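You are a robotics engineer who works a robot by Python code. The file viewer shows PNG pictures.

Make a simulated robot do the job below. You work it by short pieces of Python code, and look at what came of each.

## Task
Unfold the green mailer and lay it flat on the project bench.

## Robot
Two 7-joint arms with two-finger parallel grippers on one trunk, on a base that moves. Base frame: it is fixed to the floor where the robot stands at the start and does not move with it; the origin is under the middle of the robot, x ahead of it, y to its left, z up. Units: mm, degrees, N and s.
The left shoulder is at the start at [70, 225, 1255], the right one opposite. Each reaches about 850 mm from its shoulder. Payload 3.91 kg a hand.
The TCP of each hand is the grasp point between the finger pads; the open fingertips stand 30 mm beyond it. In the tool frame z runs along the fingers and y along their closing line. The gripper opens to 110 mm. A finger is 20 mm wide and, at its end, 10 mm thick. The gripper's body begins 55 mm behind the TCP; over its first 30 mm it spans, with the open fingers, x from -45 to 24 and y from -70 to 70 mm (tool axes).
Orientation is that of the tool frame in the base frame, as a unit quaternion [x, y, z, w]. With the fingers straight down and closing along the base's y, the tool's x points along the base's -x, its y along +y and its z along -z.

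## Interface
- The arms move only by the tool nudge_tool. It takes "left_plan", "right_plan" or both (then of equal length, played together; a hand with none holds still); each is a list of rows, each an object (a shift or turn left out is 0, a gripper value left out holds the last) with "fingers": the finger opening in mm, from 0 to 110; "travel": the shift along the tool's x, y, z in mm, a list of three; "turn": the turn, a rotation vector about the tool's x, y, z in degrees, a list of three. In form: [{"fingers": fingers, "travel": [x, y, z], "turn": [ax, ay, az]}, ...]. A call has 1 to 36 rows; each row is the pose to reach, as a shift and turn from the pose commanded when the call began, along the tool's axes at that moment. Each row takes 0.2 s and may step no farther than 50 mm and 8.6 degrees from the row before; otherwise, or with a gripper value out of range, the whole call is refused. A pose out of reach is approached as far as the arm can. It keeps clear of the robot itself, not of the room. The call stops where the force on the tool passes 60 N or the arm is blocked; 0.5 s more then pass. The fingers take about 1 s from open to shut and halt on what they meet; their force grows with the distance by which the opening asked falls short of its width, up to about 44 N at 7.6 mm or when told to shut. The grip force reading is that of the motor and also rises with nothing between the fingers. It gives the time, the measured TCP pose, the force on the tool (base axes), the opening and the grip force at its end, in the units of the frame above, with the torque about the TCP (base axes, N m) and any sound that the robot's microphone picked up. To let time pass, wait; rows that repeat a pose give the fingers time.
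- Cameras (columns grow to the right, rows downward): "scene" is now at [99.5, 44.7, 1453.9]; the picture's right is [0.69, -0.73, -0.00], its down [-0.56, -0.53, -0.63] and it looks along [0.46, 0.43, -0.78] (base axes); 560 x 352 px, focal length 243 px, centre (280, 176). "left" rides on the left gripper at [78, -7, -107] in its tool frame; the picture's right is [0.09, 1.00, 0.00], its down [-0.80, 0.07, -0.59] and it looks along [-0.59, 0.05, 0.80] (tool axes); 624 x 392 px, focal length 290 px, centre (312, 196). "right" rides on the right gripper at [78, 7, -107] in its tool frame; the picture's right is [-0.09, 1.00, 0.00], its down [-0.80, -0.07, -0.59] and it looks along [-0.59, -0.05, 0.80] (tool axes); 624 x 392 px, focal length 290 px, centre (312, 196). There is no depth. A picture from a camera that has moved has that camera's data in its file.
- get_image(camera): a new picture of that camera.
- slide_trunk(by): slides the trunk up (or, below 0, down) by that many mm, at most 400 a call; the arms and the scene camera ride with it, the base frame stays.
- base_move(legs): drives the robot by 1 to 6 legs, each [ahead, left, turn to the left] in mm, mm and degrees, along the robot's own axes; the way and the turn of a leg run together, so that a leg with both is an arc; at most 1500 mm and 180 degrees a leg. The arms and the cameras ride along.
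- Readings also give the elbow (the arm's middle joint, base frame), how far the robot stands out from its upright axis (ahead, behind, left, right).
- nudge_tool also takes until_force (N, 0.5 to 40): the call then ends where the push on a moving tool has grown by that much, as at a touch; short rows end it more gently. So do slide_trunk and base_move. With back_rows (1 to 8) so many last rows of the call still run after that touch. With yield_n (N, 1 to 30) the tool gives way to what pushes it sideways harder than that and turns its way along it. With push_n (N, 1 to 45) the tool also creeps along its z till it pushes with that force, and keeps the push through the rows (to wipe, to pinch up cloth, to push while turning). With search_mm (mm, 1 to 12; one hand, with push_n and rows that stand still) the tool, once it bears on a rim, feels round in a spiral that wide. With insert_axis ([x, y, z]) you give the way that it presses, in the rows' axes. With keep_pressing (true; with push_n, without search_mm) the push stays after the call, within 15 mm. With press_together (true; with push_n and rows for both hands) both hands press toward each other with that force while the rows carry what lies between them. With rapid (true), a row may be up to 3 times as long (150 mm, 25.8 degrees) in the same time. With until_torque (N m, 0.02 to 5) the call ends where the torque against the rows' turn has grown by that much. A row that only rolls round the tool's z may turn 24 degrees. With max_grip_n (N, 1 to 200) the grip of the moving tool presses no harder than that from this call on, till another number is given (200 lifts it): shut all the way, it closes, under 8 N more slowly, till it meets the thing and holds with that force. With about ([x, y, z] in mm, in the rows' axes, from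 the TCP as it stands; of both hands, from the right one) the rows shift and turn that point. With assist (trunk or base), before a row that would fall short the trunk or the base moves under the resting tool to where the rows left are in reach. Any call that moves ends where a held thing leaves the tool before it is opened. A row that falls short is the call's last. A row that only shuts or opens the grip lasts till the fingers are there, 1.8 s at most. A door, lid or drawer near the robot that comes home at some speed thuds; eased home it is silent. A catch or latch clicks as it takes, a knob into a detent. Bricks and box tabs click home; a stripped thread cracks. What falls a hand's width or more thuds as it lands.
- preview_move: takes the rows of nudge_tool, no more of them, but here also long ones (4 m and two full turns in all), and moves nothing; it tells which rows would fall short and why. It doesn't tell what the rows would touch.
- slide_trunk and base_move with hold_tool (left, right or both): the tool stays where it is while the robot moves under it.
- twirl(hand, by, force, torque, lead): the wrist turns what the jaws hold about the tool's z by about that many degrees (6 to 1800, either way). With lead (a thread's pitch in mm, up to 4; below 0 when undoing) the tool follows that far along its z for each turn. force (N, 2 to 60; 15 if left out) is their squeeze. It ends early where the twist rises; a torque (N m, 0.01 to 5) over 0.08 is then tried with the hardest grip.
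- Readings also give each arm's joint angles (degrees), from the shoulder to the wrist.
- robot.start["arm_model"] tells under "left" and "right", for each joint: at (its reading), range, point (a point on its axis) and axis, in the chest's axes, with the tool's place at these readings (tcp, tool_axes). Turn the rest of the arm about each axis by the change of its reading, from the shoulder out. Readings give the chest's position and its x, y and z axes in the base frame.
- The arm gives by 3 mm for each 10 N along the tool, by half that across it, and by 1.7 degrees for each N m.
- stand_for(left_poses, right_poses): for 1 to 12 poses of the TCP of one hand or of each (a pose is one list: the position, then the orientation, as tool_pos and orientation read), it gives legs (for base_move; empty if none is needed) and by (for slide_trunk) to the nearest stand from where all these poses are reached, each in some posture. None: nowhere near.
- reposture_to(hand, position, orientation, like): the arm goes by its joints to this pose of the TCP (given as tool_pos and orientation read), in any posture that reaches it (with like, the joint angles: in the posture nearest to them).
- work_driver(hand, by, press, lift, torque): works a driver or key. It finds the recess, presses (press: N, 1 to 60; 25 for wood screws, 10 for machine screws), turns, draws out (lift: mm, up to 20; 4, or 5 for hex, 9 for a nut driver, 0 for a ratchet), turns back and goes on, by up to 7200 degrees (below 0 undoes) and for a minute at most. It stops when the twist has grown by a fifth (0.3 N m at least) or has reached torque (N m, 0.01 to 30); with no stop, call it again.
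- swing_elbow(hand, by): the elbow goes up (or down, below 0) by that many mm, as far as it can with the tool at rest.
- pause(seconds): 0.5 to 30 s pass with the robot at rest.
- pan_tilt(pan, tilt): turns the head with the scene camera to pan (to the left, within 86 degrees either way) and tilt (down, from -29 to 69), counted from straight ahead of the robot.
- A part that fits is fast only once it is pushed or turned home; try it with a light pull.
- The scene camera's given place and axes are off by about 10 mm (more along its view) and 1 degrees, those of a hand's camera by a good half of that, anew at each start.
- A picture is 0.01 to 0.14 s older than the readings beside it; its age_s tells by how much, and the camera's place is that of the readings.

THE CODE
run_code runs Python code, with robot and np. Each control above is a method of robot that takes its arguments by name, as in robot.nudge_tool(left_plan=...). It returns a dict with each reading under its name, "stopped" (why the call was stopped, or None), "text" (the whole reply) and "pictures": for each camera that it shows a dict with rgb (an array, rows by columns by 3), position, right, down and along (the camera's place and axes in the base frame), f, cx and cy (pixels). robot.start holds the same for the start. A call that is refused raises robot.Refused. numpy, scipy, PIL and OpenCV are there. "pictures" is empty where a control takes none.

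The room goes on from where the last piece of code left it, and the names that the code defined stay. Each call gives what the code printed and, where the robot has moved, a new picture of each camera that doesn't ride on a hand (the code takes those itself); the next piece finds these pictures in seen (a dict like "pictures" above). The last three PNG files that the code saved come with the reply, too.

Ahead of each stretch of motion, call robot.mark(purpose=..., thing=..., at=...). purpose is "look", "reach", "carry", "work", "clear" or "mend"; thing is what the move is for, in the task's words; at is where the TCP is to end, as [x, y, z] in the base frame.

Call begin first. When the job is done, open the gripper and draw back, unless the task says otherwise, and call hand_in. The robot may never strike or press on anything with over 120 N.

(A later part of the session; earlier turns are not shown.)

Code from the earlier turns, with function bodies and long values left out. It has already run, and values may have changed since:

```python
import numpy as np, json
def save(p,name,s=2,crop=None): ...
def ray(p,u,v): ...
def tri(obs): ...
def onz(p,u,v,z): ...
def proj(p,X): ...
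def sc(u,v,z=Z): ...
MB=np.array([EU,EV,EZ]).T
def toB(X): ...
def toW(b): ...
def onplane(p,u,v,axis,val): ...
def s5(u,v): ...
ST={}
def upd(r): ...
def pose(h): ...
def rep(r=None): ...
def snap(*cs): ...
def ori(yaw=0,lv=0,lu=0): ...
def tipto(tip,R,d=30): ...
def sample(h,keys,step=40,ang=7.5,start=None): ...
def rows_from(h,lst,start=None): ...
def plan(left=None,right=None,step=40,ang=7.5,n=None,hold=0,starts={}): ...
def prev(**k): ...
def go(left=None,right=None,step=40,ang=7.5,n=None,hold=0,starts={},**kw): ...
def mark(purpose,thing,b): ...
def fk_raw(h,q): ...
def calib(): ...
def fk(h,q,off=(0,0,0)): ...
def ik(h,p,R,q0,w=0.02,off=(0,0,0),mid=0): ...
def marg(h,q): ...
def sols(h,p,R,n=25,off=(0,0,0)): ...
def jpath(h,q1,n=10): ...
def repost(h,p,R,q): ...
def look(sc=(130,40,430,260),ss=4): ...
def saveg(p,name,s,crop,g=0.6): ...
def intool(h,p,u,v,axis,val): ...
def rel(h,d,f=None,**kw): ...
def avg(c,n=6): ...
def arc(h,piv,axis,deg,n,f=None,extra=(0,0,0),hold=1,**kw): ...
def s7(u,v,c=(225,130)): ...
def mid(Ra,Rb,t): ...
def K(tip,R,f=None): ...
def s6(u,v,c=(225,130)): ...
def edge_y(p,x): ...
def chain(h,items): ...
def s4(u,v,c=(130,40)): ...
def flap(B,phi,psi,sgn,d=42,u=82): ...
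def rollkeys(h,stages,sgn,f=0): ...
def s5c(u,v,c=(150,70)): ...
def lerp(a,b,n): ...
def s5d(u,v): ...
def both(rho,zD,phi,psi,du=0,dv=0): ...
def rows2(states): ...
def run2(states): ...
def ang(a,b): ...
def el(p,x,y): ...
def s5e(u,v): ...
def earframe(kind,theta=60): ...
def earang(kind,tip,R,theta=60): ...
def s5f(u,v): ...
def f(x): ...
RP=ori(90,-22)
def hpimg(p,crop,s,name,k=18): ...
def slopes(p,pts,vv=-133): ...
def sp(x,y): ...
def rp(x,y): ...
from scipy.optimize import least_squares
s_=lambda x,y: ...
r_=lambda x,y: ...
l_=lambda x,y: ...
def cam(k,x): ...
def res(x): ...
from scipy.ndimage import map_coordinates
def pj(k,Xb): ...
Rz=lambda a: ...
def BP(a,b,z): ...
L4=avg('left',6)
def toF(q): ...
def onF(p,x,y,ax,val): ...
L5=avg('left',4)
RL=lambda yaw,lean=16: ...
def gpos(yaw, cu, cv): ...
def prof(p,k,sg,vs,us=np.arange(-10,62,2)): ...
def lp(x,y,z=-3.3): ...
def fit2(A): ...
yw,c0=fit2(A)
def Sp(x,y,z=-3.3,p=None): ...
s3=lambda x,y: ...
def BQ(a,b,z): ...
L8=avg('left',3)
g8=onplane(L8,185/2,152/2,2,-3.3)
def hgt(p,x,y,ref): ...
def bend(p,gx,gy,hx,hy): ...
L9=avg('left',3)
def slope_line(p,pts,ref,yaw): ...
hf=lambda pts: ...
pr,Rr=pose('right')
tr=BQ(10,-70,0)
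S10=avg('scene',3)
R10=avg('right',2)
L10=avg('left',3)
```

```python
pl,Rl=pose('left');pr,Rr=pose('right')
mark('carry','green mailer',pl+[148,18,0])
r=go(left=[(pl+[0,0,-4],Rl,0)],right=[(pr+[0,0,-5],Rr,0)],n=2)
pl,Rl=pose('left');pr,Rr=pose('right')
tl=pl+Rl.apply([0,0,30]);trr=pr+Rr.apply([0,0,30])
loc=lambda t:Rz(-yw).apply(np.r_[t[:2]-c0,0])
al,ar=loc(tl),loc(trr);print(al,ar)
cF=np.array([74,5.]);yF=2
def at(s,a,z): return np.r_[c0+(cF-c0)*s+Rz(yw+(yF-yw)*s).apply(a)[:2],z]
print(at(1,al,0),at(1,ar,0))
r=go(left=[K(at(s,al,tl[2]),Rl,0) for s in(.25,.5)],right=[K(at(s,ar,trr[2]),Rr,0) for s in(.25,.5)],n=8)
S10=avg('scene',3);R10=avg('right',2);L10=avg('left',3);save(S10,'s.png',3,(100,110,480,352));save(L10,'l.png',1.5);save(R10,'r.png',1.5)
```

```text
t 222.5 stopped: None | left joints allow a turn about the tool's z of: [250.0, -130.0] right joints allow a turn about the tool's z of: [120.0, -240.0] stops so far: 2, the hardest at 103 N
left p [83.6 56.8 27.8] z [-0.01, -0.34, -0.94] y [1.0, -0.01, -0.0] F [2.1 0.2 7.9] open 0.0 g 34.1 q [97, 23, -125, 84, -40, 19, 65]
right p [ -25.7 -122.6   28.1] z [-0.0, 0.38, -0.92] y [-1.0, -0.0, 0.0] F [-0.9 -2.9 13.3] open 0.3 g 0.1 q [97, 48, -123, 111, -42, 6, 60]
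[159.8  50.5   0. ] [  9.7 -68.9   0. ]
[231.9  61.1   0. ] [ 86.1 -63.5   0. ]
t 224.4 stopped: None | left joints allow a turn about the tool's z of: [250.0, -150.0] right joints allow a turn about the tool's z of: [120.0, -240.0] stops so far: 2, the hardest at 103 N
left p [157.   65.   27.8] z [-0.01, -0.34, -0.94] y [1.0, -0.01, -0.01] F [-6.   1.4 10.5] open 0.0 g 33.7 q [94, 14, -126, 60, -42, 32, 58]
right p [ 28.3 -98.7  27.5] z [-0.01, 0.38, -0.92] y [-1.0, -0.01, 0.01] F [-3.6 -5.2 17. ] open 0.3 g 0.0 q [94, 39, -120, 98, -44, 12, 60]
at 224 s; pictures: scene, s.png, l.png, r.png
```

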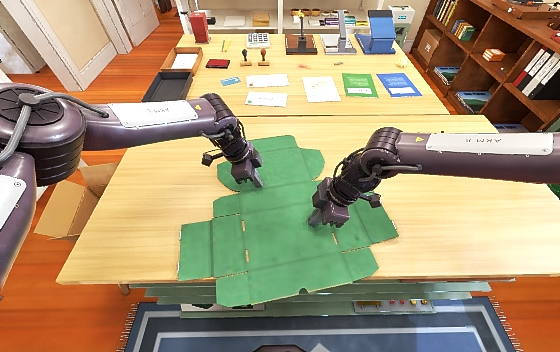

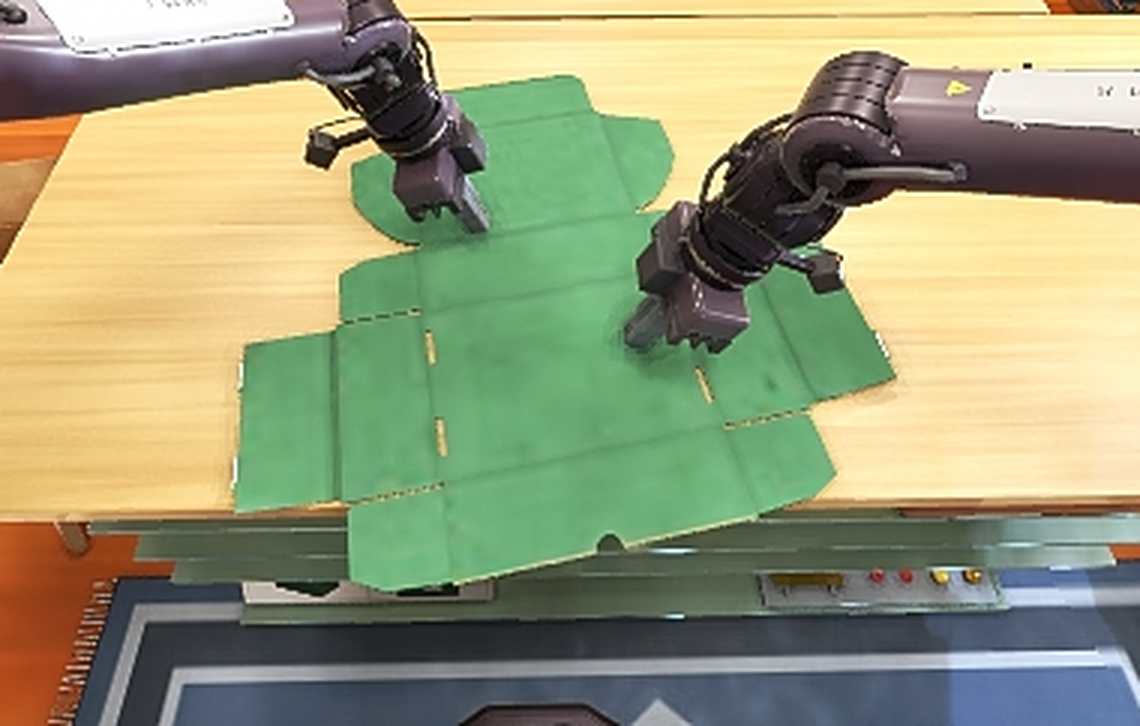

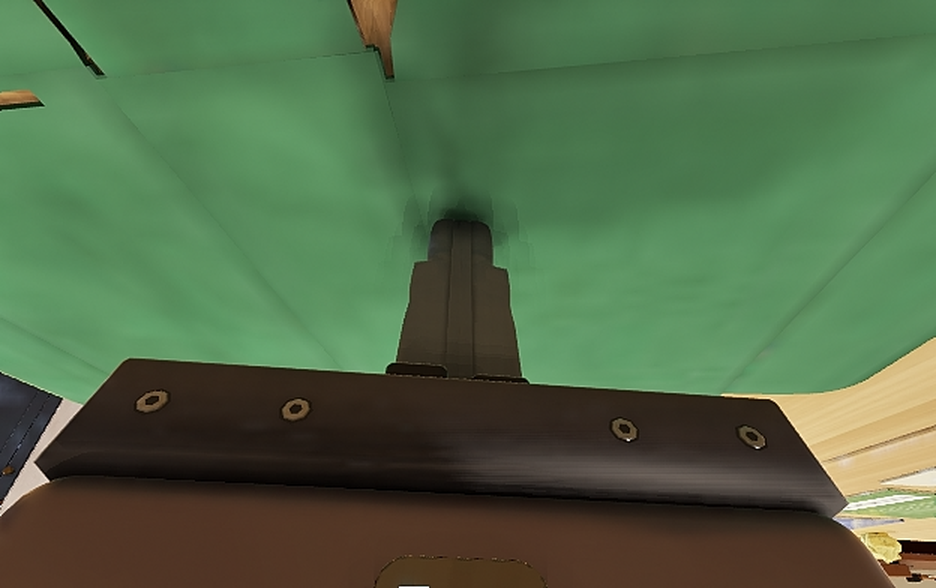

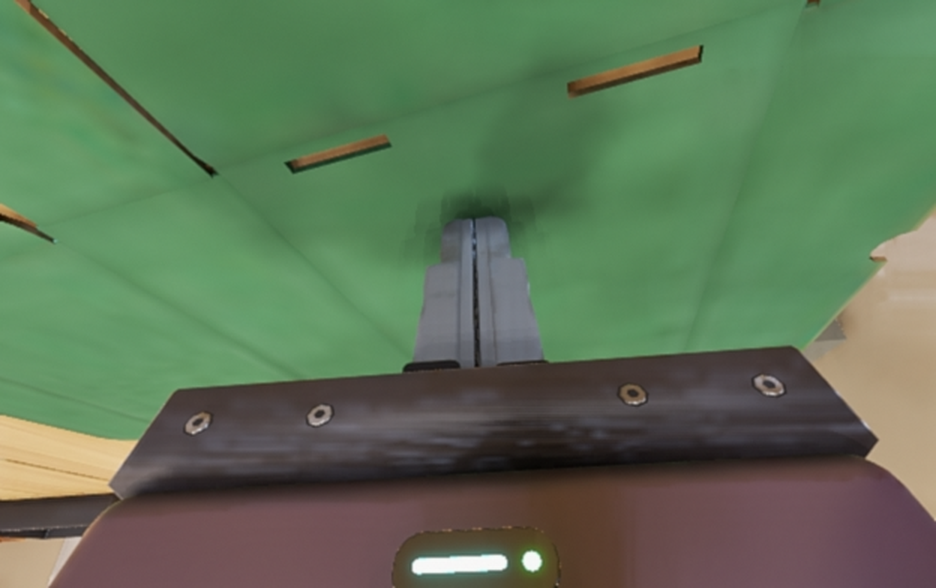

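```python
pl,Rl=pose('left');pr,Rr=pose('right')
dl=[at(s,al,0)-at(.5,al,0) for s in(.75,1.04)];dr=[at(s,ar,0)-at(.5,ar,0) for s in(.75,1.04)]
r=go(left=[(pl+d,Rl,0) for d in dl],right=[(pr+d+[0,0,1],Rr,0) for d in dr],n=9)
S11=avg('scene',3);R11=avg('right',2);L11=avg('left',3);save(S11,'s.png',4,(150,100,430,300));save(L11,'l.png',1.5);save(R11,'r.png',1.5)
```

```text
t 226.6 stopped: None | left joints allow a turn about the tool's z of: [230.0, -110.0] right joints allow a turn about the tool's z of: [130.0, -250.0] stops so far: 2, the hardest at 103 N
left p [236.1  72.4  28.6] z [-0.01, -0.34, -0.94] y [1.0, -0.01, -0.01] F [-3.7  0.6 10. ] open 0.0 g 33.5 q [82, -6, -146, 15, -32, 62, 61]
right p [ 90.2 -73.5  27.7] z [-0.01, 0.38, -0.92] y [-1.0, -0.01, 0.01] F [-4.2 -3.5 13.5] open 0.3 g 0.2 q [93, 28, -119, 82, -44, 19, 59]
at 227 s; pictures: scene, s.png, l.png, r.png
```

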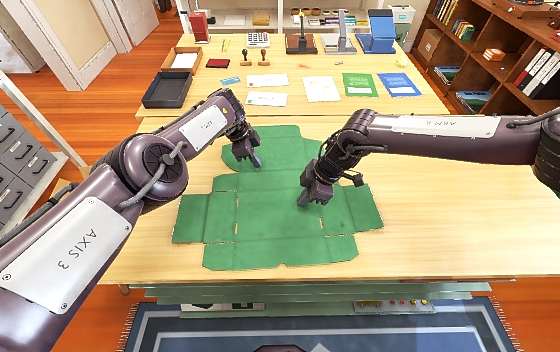

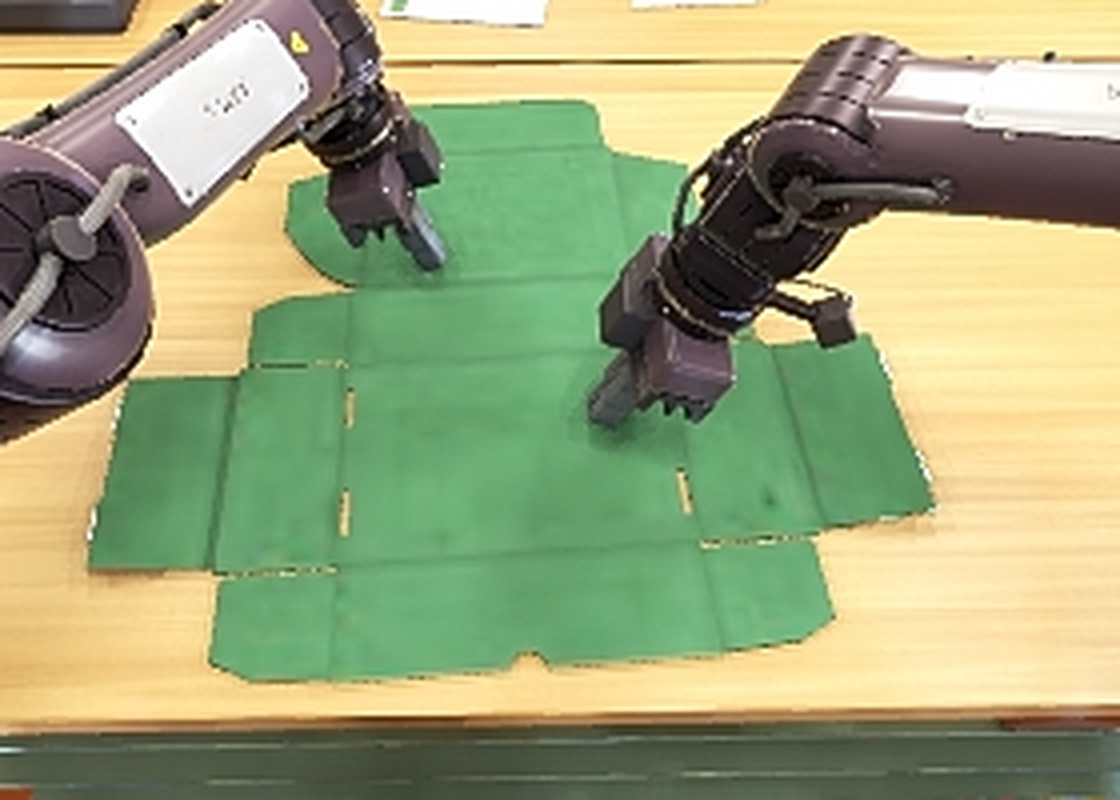

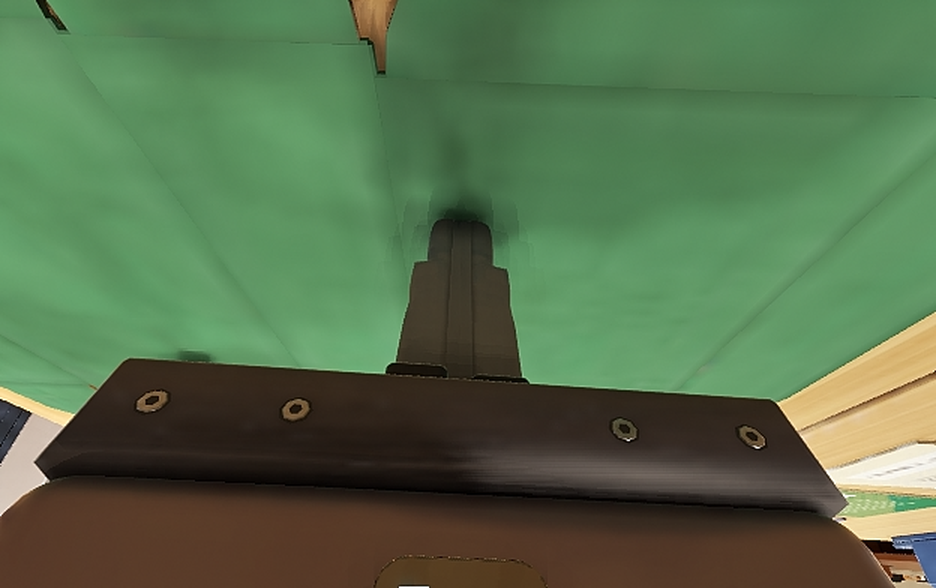

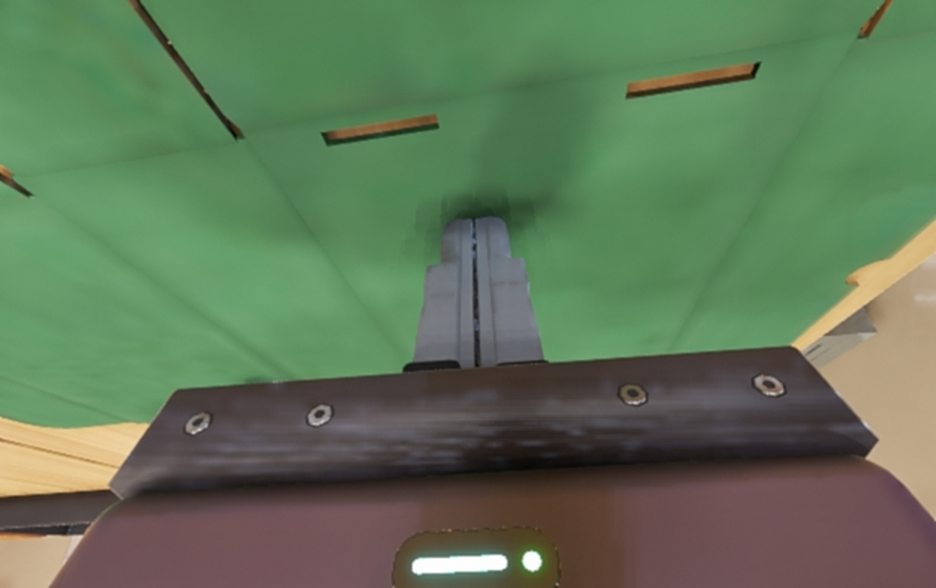

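```python
pl,Rl=pose('left');pr,Rr=pose('right')
KL=[(np.array([190,110,95.]),ori(-88,20),20),(np.array([50,310,200.]),ori(-80,22),70)]
KR=[(np.array([80,-120,95.]),ori(88,-22),20),(np.array([40,-300,200.]),ori(80,-22),70)]
mark('clear','green mailer',KL[-1][0])
r=go(left=[(pl+[-3,2,26],Rl,0)],right=[(pr+[-2,-2,26],Rr,0)],n=3)
r=go(left=KL,right=KR,step=28)
S12=avg('scene',8);L12=avg('left',6);R12=avg('right',6);save(S12,'s.png',6,(165,115,395,280));save(R12,'r.png',4,(80,0,440,260));save(L12,'l.png',4,(160,0,520,260))
```

```text
t 228.4 stopped: None | left joints allow a turn about the tool's z of: [240.0, -120.0] right joints allow a turn about the tool's z of: [130.0, -250.0] stops so far: 2, the hardest at 103 N
left p [233.9  74.6  50.1] z [-0.01, -0.34, -0.94] y [1.0, -0.01, -0.01] F [0.1 0.1 0.2] open 0.0 g 34.1 q [88, -2, -138, 26, -40, 55, 55]
right p [ 86.9 -74.3  49.2] z [-0.01, 0.38, -0.92] y [-1.0, -0.0, 0.0] F [-0.6 -0.3  0.2] open 0.3 g 0.0 q [96, 30, -118, 86, -46, 18, 61]
t 232.2 stopped: None | left joints allow a turn about the tool's z of: [220.0, -130.0] right joints allow a turn about the tool's z of: [130.0, -220.0] stops so far: 2, the hardest at 103 N
left p [ 49.3 308.3 198.1] z [-0.0, -0.38, -0.93] y [0.98, 0.16, -0.07] F [ 0.5 -0.3 -1.1] open 70.2 g 0.2 q [123, 61, -125, 94, -71, 34, 44]
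right p [  40.9 -299.   201.2] z [-0.0, 0.38, -0.93] y [-0.98, 0.16, 0.07] F [ 0.5  0.  -0.5] open 69.4 g 0.0 q [123, 63, -124, 97, -72, 33, 45]
at 232 s; pictures: scene, s.png, r.png, l.png
```

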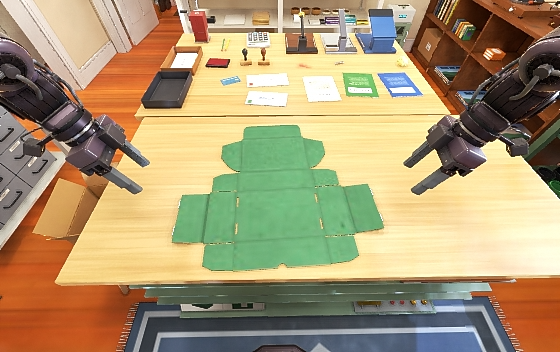

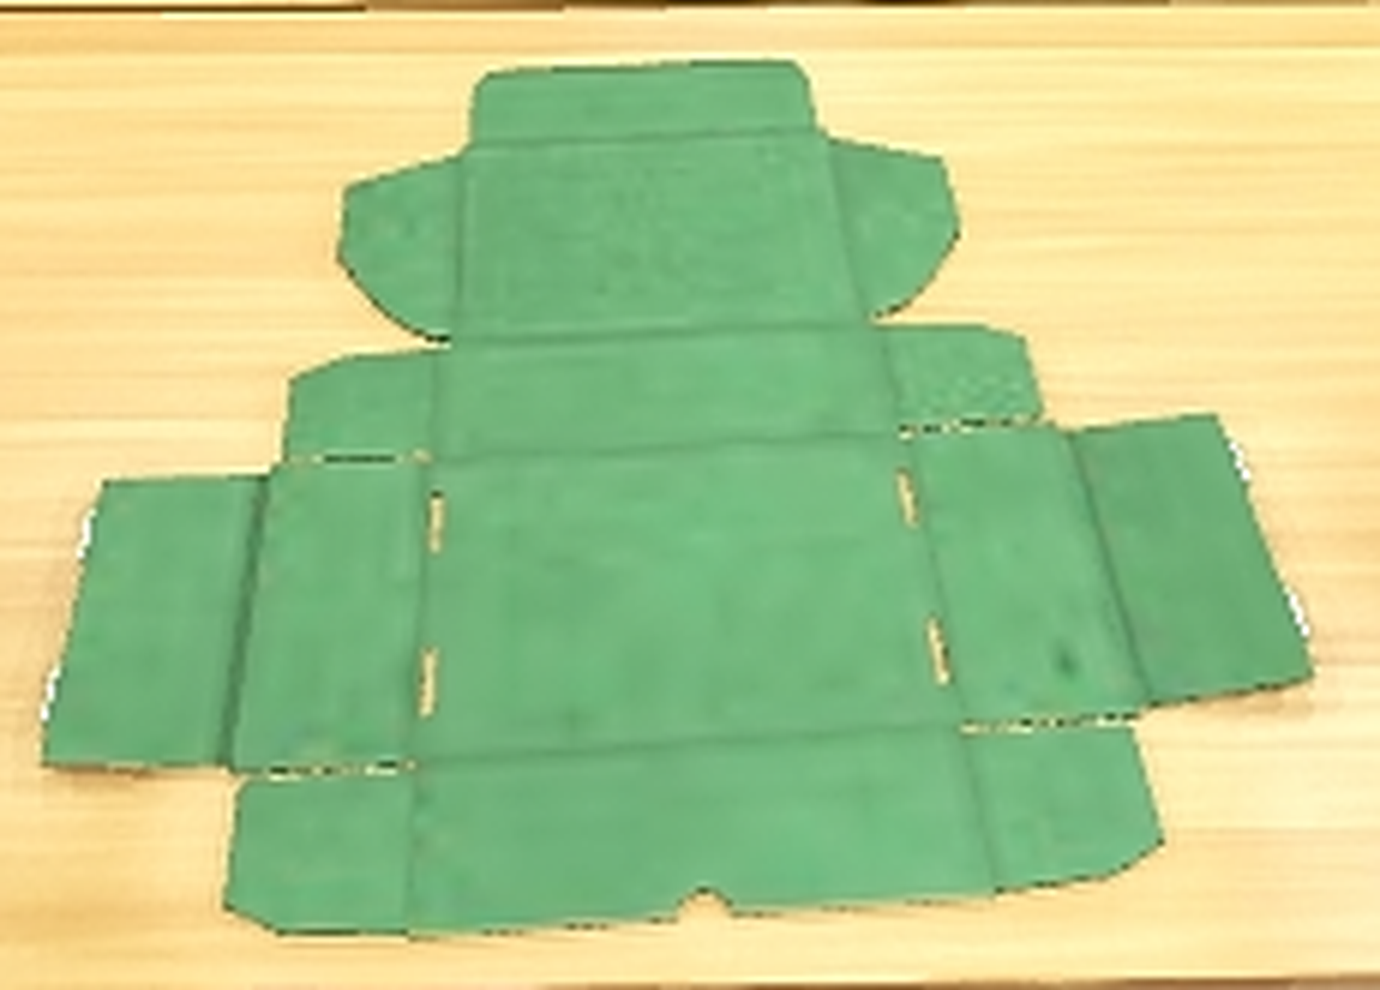

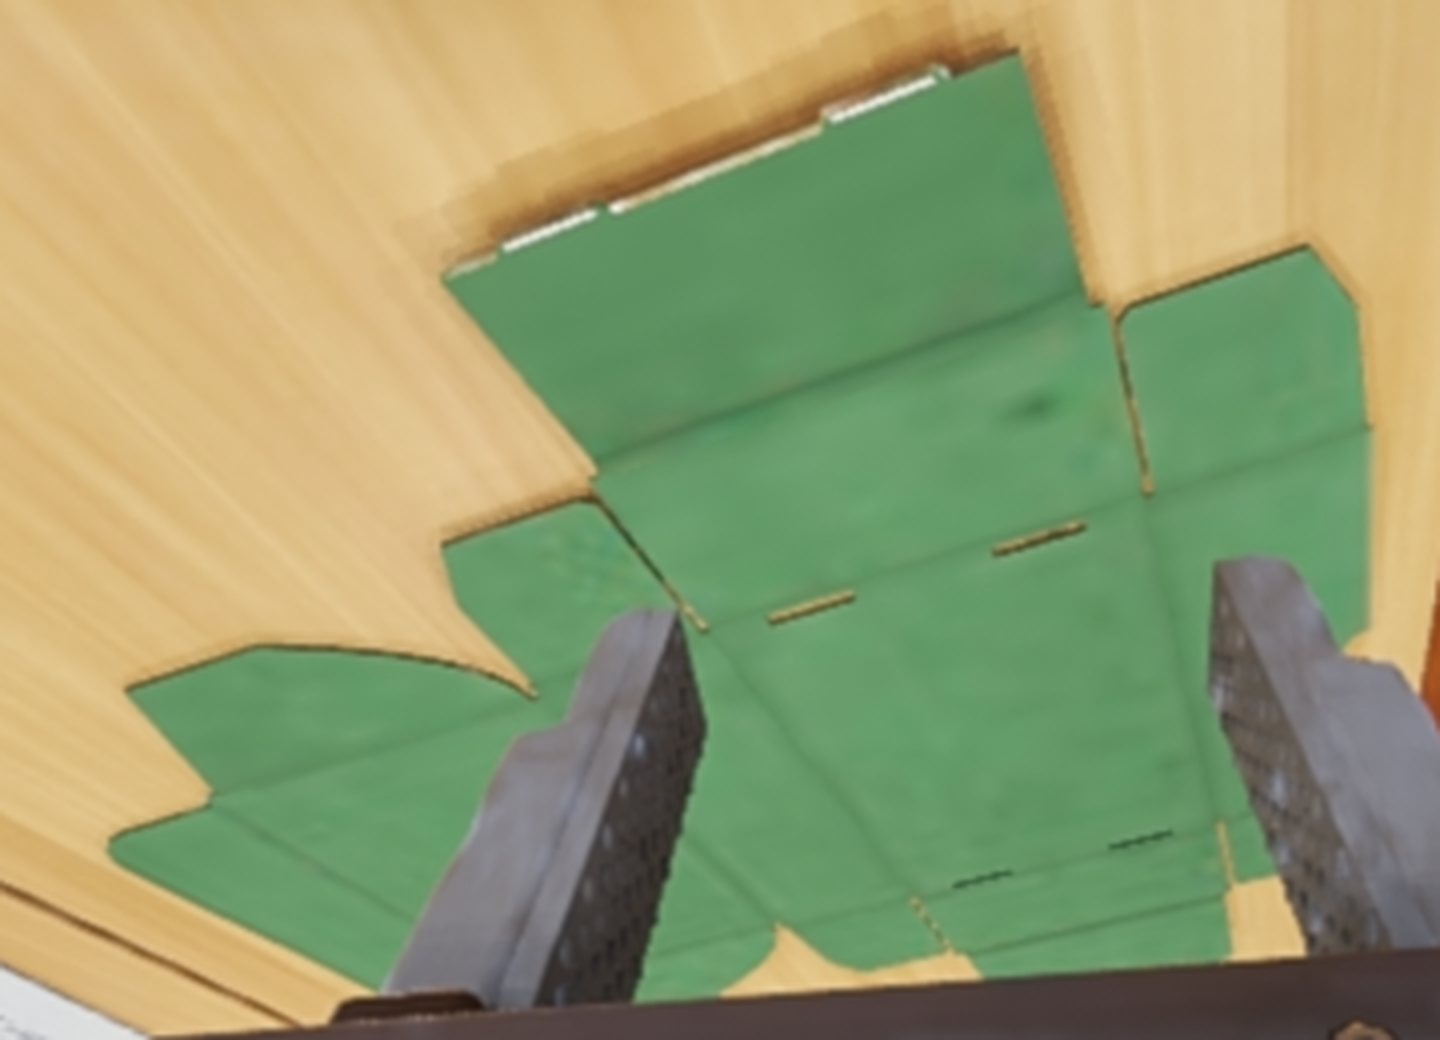

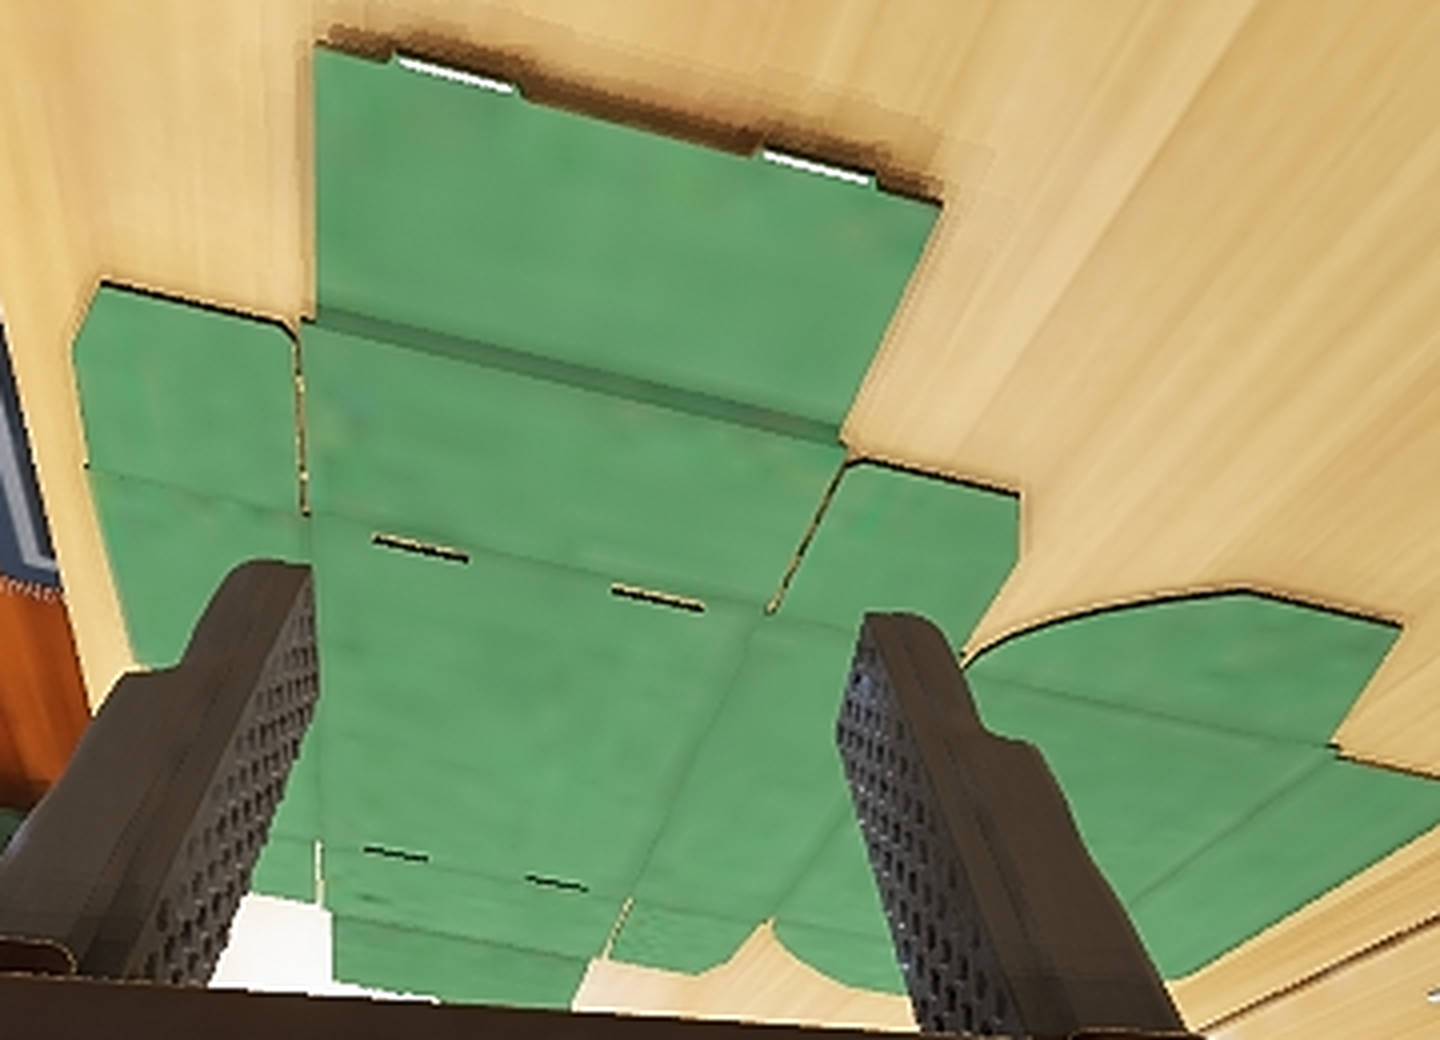

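```python
s_=lambda x,y:('S',165+x/6-.5,115+y/6-.5); r_=lambda x,y:('R',80+x/4-.5,y/4-.5); l_=lambda x,y:('L',160+x/4-.5,y/4-.5)
OB={
'R inner back':[s_(1216,414),r_(443,279),l_(572,1008)],
'R inner front':[s_(1314,678),r_(1019,52)],
'R fold back':[s_(1074,431),r_(596,469),l_(590,960)],
'R fold front':[s_(1148,706),r_(1082,286)],
'L inner back':[s_(105,482),l_(942,206)],
'L inner front':[s_(42,764),l_(315,45)],
'L fold back':[s_(258,478),l_(846,426),r_(965,956)],
'L fold front':[s_(218,764),l_(317,303)],
'floor FR':[s_(962,728),r_(1148,493),l_(319,842)],
'floor FL':[s_(417,765),r_(1221,821),l_(306,515)],
'floor BR':[s_(900,432),r_(706,630),l_(632,900)],
'floor BL':[s_(430,458),r_(914,900),l_(771,613)],
'wall FR':[s_(997,892),r_(1370,429)],
'wall FL':[s_(408,935),l_(86,466)],
'ear FR tip':[s_(1164,842),r_(1308,248)],
'ear FL tip':[s_(225,905),l_(102,286)],
'ear BR tip':[s_(1025,337),r_(442,547),l_(700,974)],
'ear BL tip':[s_(290,381),l_(1020,496),r_(866,970)],
'dust R':[s_(943,157),r_(126,690)],
'dust L':[s_(346,188),l_(1402,628)],
'lid end R':[s_(820,133),r_(211,800)],
'lid end L':[s_(468,150),l_(1336,747)],
'slot RF f':[s_(944,684),r_(1084,525),l_(365,849)],
'slot RF b':[s_(932,617),r_(993,552),l_(428,858)],
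'slot RB f':[s_(912,526),r_(855,597),l_(527,877)],
'slot RB b':[s_(902,470),r_(769,620),l_(587,888)],
'slot LF f':[s_(426,715),r_(1172,833),l_(374,539)],
'slot LF b':[s_(431,648),r_(1111,847),l_(468,556)],
'slot LB f':[s_(434,550),r_(1012,873),l_(613,589)],
'slot LB b':[s_(438,493),r_(953,886),l_(704,607)],
}
CM={'S':S12,'R':R12,'L':L12};names=list(OB)
X0=np.array([tri([(CM[k],x,y) for k,x,y in OB[n]])[0] for n in names])
sol2=least_squares(res,np.r_[np.zeros(18),X0.ravel()],loss='soft_l1')
print('rms',np.sqrt(np.mean(sol2.fun**2)),sol2.x[:18].round(1))
XB={n:toB(q) for n,q in zip(names,sol2.x[18:].reshape(-1,3))}
for n in names: print('%-14s'%n,XB[n].round(1))
```

```text
rms 0.4621967139098819 [14.5 -0.9 -7.   0.2  0.3 -0.5 -0.4 -0.6  1.1 -0.1 -0.  -0.2 -0.8  0.8
 -0.1  0.2 -0.1  0.4]
R inner back   [ 154.9 -262.4    3.1]
R inner front  [   7.5 -273.9    6.5]
R fold back    [ 150.1 -193.    -0.4]
R fold front   [   1.1 -203.3   -6.1]
L inner back   [118.7 280.6   5.1]
L inner front  [-25.7 271.4   3.8]
L fold back    [127.  209.5  -1.9]
L fold front   [-23.9 199.7  -3.1]
floor FR       [  -9.7 -120.7   -4.6]
floor FL       [-24.6 114.5  -4. ]
floor BR       [ 151.4 -109.8   -3.4]
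floor BL       [136.4 126.4  -1.8]
wall FR        [ -80.7 -125.2   -3.7]
wall FL        [-95.9 110.6  -4.8]
ear FR tip     [ -59.7 -196.6   -4.5]
ear FL tip     [-82.7 184.9  -4.2]
ear BR tip     [ 210.7 -179.4   -0.6]
ear BL tip     [186.  202.9  -1.6]
dust R         [ 352.6 -153.1   -3.2]
dust L         [327.2 195.1   0.4]
lid end R      [379.9 -82.4  -5. ]
lid end L      [363.4 128.5  -4.6]
slot RF f      [  12.7 -115.    -3.3]
slot RF b      [  44.8 -112.8   -3.7]
slot RB f      [  95.5 -108.8   -2.8]
slot RB b      [ 127.7 -107.7   -3. ]
slot LF f      [ -1.1 113.1  -2.4]
slot LF b      [ 30.7 115.2  -3. ]
slot LB f      [ 81.8 118.6  -1.6]
slot LB b      [114.  120.5  -2.1]
at 232 s; pictures: none, as the robot has not moved
```

```python
eu=(XB['floor BL']-XB['floor FL']+XB['floor BR']-XB['floor FR']);eu/=np.linalg.norm(eu)
ev=(XB['floor BL']-XB['floor BR']+XB['floor FL']-XB['floor FR']);ev-=eu*(ev@eu);ev/=np.linalg.norm(ev);ez=np.cross(eu,ev)
o=np.mean([XB[n] for n in('floor BL','floor BR','floor FL','floor FR')],0);FM=np.array([eu,ev,ez]);print(o,np.degrees(np.arctan2(eu[1],eu[0])))
Cs={k:cam(k,sol2.x[6*i:6*i+6]) for i,k in enumerate('SRL')}
for k in 'SRL': print(k,toF(toB(Cs[k][0])).round(0))
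vs=np.arange(188,210,.5);out=[]
for v in vs:
    q=pj('L',[o+eu*u+ev*v for u in np.arange(-62,62,2)]);out.append(map_coordinates(L12['rgb'][...,1].astype(float),[q[:,1],q[:,0]],order=1).mean())
print(list(zip(vs.tolist(),np.round(out).astype(int).tolist())))
def Fp(k,x,y,ax,val):
    c,M,f,cx,cy=Cs[k];d=FM@(MB.T@(M.T@np.array([(x-cx)/f,(y-cy)/f,1])));a=toF(toB(c));return a+d*(val-a[ax])/d[ax]
# end edges of the inner walls lie in the planes a=+-74.5
for nm in('L inner back','L fold back','L inner front','L fold front','R inner back','R fold back','R inner front','R fold front'):
    print('%-14s'%nm,[(k,Fp(k,x,y,0,74.5 if 'back' in nm else -74.5).round(1).tolist()) for k,x,y in OB[nm] if k=='S' or k==nm[0]], toF(XB[nm]).round(1))
```

```text
[63.4  2.6 -3.4] 4.0548270981512085
S [-348.   21.  591.]
R [ -68. -407.  279.]
L [ -1. 419. 270.]
[(188.0, 151), (188.5, 151), (189.0, 150), (189.5, 150), (190.0, 149), (190.5, 148), (191.0, 147), (191.5, 147), (192.0, 147), (192.5, 147), (193.0, 146), (193.5, 142), (194.0, 134), (194.5, 125), (195.0, 118), (195.5, 117), (196.0, 117), (196.5, 119), (197.0, 119), (197.5, 119), (198.0, 118), (198.5, 117), (199.0, 115), (199.5, 115), (200.0, 114), (200.5, 113), (201.0, 112), (201.5, 115), (202.0, 122), (202.5, 130), (203.0, 137), (203.5, 140), (204.0, 142), (204.5, 144), (205.0, 146), (205.5, 147), (206.0, 149), (206.5, 150), (207.0, 151), (207.5, 152), (208.0, 154), (208.5, 155), (209.0, 156), (209.5, 156)]
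L inner back   [('S', [74.5, 273.5, 6.5]), ('L', [74.5, 274.3, 8.2])] [ 74.9 273.4   6.6]
L fold back    [('S', [74.5, 201.3, 1.8]), ('L', [74.5, 211.8, 12.2])] [ 78.1 201.9  -0.2]
L inner front  [('S', [-74.5, 270.6, 16.1]), ('L', [-74.5, 264.4, -11.5])] [-69.7 274.5   6.8]
L fold front   [('S', [-74.5, 201.4, 4.0]), ('L', [-74.5, 198.8, -4.9])] [-73.1 202.8   0.2]
R inner back   [('S', [74.5, -276.0, 5.4]), ('R', [74.5, -268.9, 3.3])] [  72.6 -270.8    7. ]
R fold back    [('S', [74.5, -204.9, -1.6]), ('R', [74.5, -199.0, 0.6])] [  72.7 -201.3    3.2]
R inner front  [('S', [-74.5, -272.1, 11.3]), ('R', [-74.5, -286.1, 40.0])] [ -75.2 -271.8   11.9]
R fold front   [('S', [-74.5, -202.4, -4.9]), ('R', [-74.5, -256.6, 74.6])] [ -76.8 -201.    -0.9]
at 232 s; pictures: none, as the robot has not moved
```

```python
g=L5['rgb'][...,1].astype(float);print('L5 row',g[20:40,290:325].mean(0).round().astype(int));g=L4['rgb'][...,1].astype(float);print('L4 row',g[20:40,290:325].mean(0).round().astype(int))
yawb=np.degrees(np.arctan2(eu[1],eu[0]))
RK=Rz(yawb)*ori(0,-0.6,-6)
print(RK.as_matrix().round(3))
kk=[K(BP(0,235,110),mid(pose('left')[1],RK,.7),55),K(BP(5,214,16),RK,40)]
prev(left=kk+[K(BP(5,214,-25),RK,40)])
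mark('reach','left side wall of the green mailer',kk[1][0]+[0,0,-19])
r=go(left=kk,step=30,ang=8)
L13=avg('left',4);save(L13,'l.png',2)
g=L13['rgb'][...,1].astype(float)
for y in (30,90,120,170):
    row=g[y-1:y+2,255:335].mean(0);d=np.diff(row);i=np.argmin(d[12:60])+12;print(y,255+i+1,onF(L13,255+i+1,y+.5,2,0).round(1))
pl,Rl=pose('left');print('tip in blank',toF(pl+Rl.apply([0,0,30])))
```

```text
L5 row [124 124 124 123 122 121 122 114 102 105 106 107 107 108 109 109 109 109
 109 110 110 110 110 110 110 114 116 117 118 118 119 120 121 121 121]
L4 row [138 137 135 134 132 131 130 129 127 125 124 124 114  97  97  96  95  95
  94  92  90  88  86  86  86  84  88  98 105 108 111 114 116 118 120]
[[-1.  -0.1  0.1]
 [-0.1  1.   0. ]
 [-0.1  0.  -1. ]]
every row is in reach
t 234.9 stopped: None | left joints allow a turn about the tool's z of: [330.0, -20.0] stops so far: 2, the hardest at 103 N
left p [ 50.9 216.2  47.4] z [0.1, 0.02, -0.99] y [-0.07, 1.0, 0.02] F [ 0.3 -0.6 -0.7] open 40.4 g 0.0 q [100, 42, -120, 100, -64, -3, 150]
right p [  41.4 -300.2  199.4] z [-0.0, 0.38, -0.93] y [-0.98, 0.16, 0.07] F [0.2 0.  0.5] open 69.4 g 0.0 q [123, 63, -124, 97, -72, 32, 45]
30 277 [-50.1 192.7   0. ]
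90 275 [-22.7 191.8   0. ]
120 275 [ -5.9 191.7   0. ]
170 274 [ 28.5 191.1   0. ]
tip in blank [  6.  214.5  20. ]
at 235 s; pictures: scene, l.png
```

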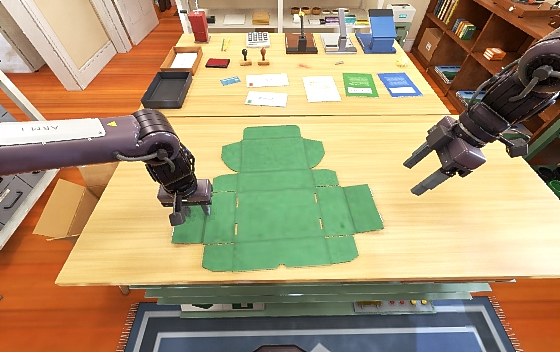

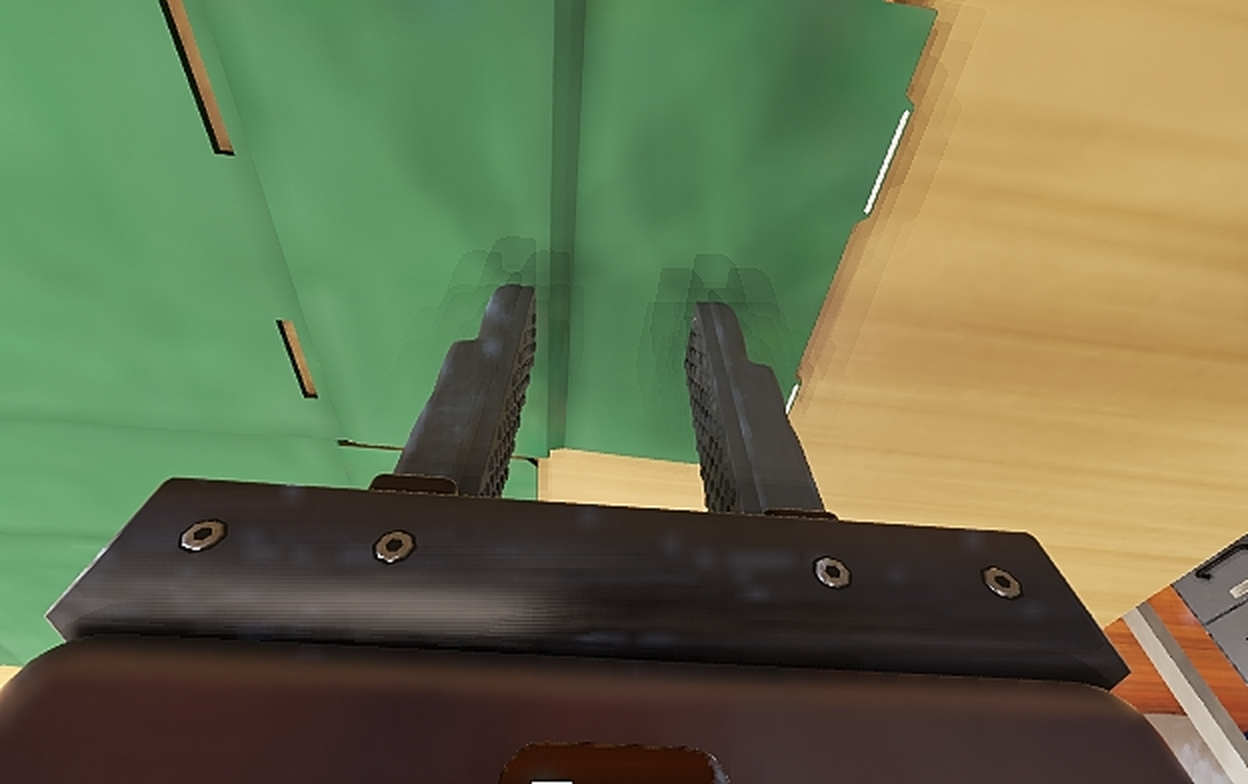

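```python
pl,Rl=pose('left');tp=pl+Rl.apply([0,0,30])
mark('work','left side wall of the green mailer',pl+[0,0,-20])
r=go(left=[(pl+[0,-0.7,-20.5-tp[2]],Rl,40)],n=9,hold=2)
print(MB.T@np.array(ST['left_moment']))
L14=avg('left',4);save(L14,'l.png',2);save(L14,'l2.png',12,(245,190,360,255))
g=L14['rgb'][...,1].astype(float);print(g[20:40,255:300].mean(0).round().astype(int))
```

```text
t 237.2 stopped: None | left joints allow a turn about the tool's z of: [330.0, -30.0] stops so far: 2, the hardest at 103 N
left p [ 50.7 215.2  26.1] z [0.11, 0.01, -0.99] y [-0.06, 1.0, 0.0] F [-8.4  5.6 41. ] open 40.3 g 0.0 q [96, 42, -118, 96, -62, -4, 148]
right p [  38.6 -300.3  201.2] z [-0.0, 0.38, -0.93] y [-0.99, 0.16, 0.07] F [0.  0.  0.5] open 69.4 g 0.0 q [123, 62, -124, 96, -72, 33, 45]
[-0.3  0.5 -0.1]
[131 130 130 129 129 129 129 129 128 128 128 128 128 128 127 128 128 107
 110 111 112 112 113 113 113 112 112 112 113 113 114 114 114 114 119 120
 121 122 122 123 124 125 125 126 127]
at 237 s; pictures: scene, l.png, l2.png
```

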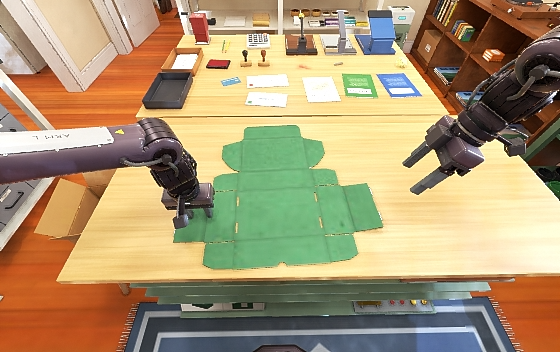

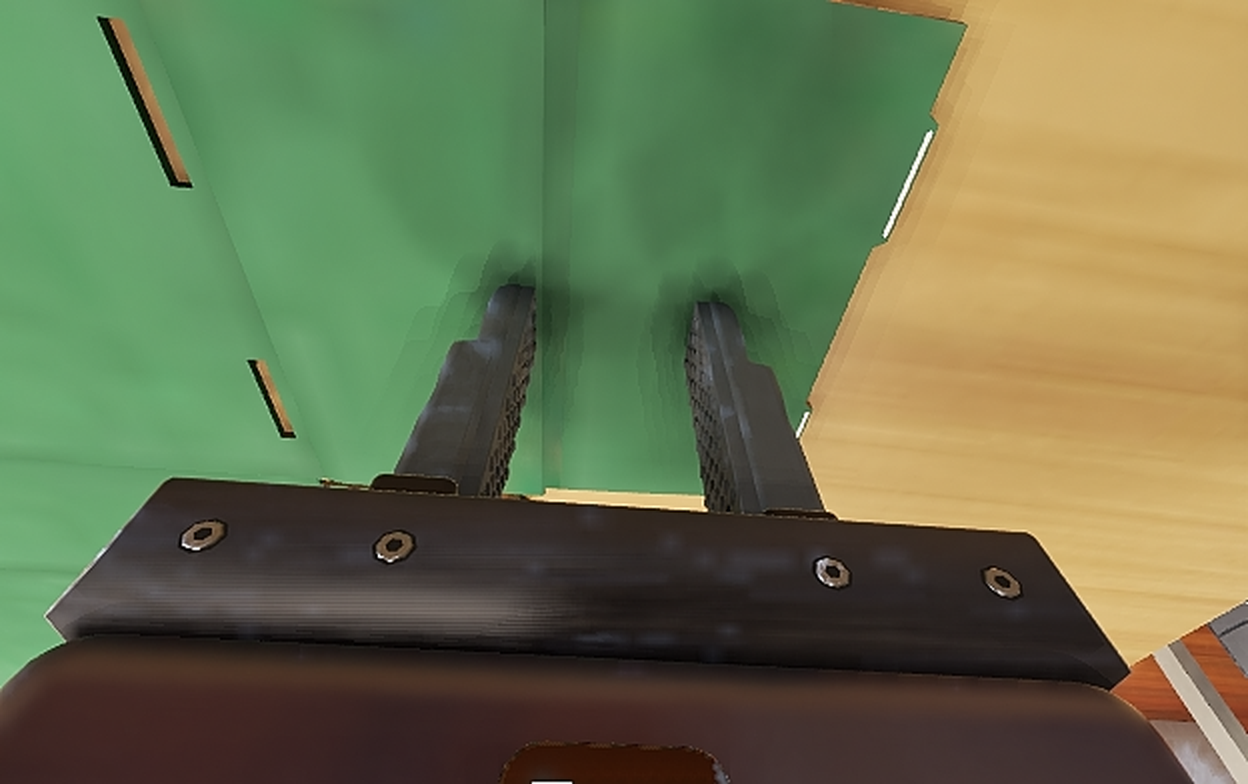

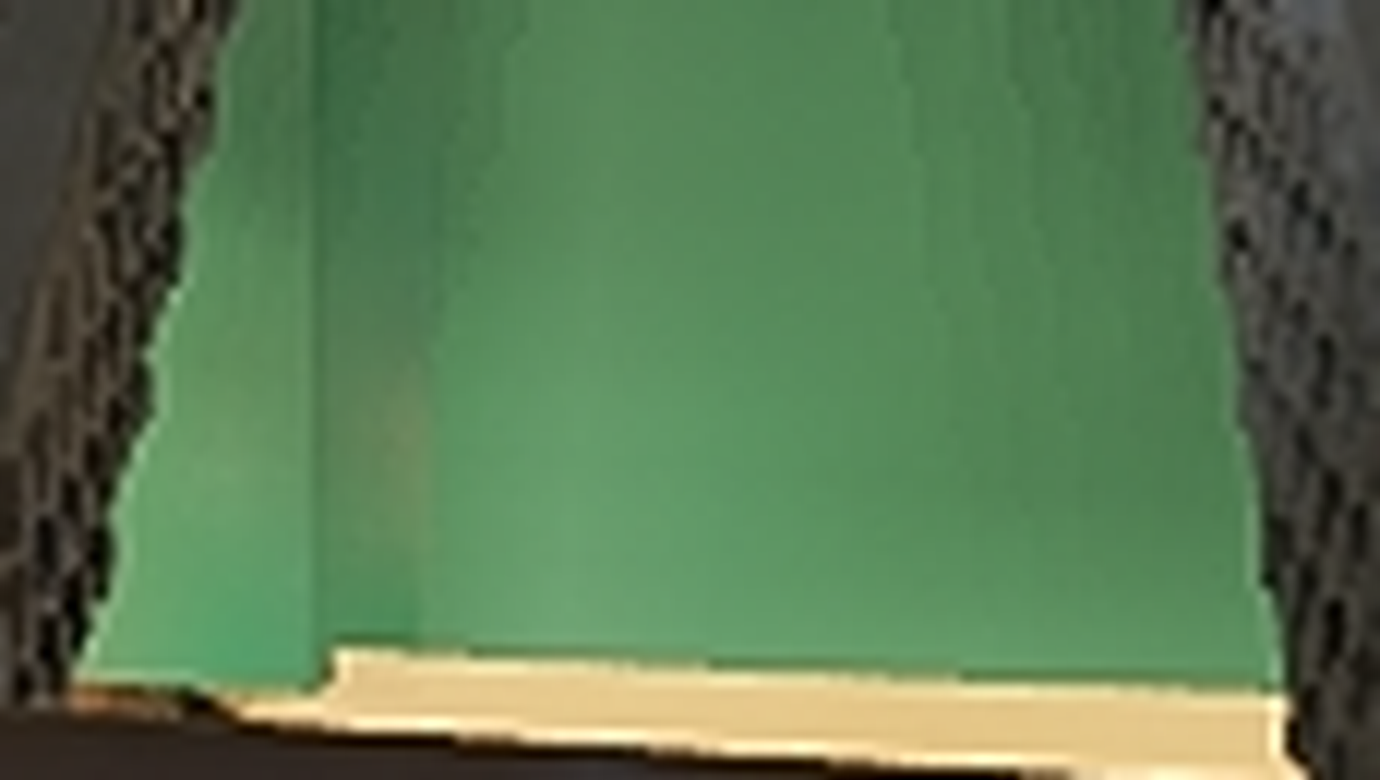

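```python
r=robot.pause(seconds=4);rep(r)
pl,Rl=pose('left')
mark('clear','left side wall of the green mailer',pl+[0,0,22])
r=go(left=[(pl+[0,0.7,38],Rl,40)],n=4)
L15=avg('left',6)
a=np.vstack([L13['rgb'][205:245,250:355],L15['rgb'][205:245,250:355]]);save({'rgb':a},'l2.png',13);save(L15,'l.png',2)
for p_ in (L13,L15):
    g=p_['rgb'][...,1].astype(float);print(g[20:40,265:305].mean(0).round().astype(int))
```

```text
t 241.2 stopped: None | stops so far: 2, the hardest at 103 N
left p [ 50.8 215.2  26.1] z [0.11, 0.01, -0.99] y [-0.06, 1.0, 0.0] F [-6.8  6.8 41. ] open 40.3 g 0.1 q [96, 42, -118, 96, -62, -4, 148]
right p [  38.2 -299.3  200.9] z [-0.0, 0.38, -0.93] y [-0.99, 0.16, 0.07] F [ 0.1 -0.2 -0.1] open 69.4 g 0.0 q [123, 62, -124, 96, -72, 33, 45]
t 243.0 stopped: None | left joints allow a turn about the tool's z of: [330.0, -20.0] stops so far: 2, the hardest at 103 N
left p [ 52.1 217.   45.8] z [0.11, 0.02, -0.99] y [-0.07, 1.0, 0.02] F [-0.1  0.6  0.1] open 40.4 g 0.0 q [98, 43, -117, 99, -65, -4, 149]
right p [  41.4 -299.   200.3] z [-0.01, 0.38, -0.93] y [-0.98, 0.16, 0.07] F [ 0.3  0.  -0.1] open 69.4 g 0.1 q [123, 63, -124, 97, -72, 32, 45]
[139 138 138 138 137 136 136 135 134 133 135 123 102 104 104 104 104 104
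 103 101  98  97  96  95  95  93  99 114 115 118 121 123 125 127 128 130
 131 133 134 136]
[141 140 140 139 139 138 142 114 112 114 114 114 114 114 112 109 107 107
 107 107 106 103 117 121 123 125 127 129 130 132 133 134 135 136 137 138
 138 140 141 141]
at 243 s; pictures: scene, l2.png, l.png
```

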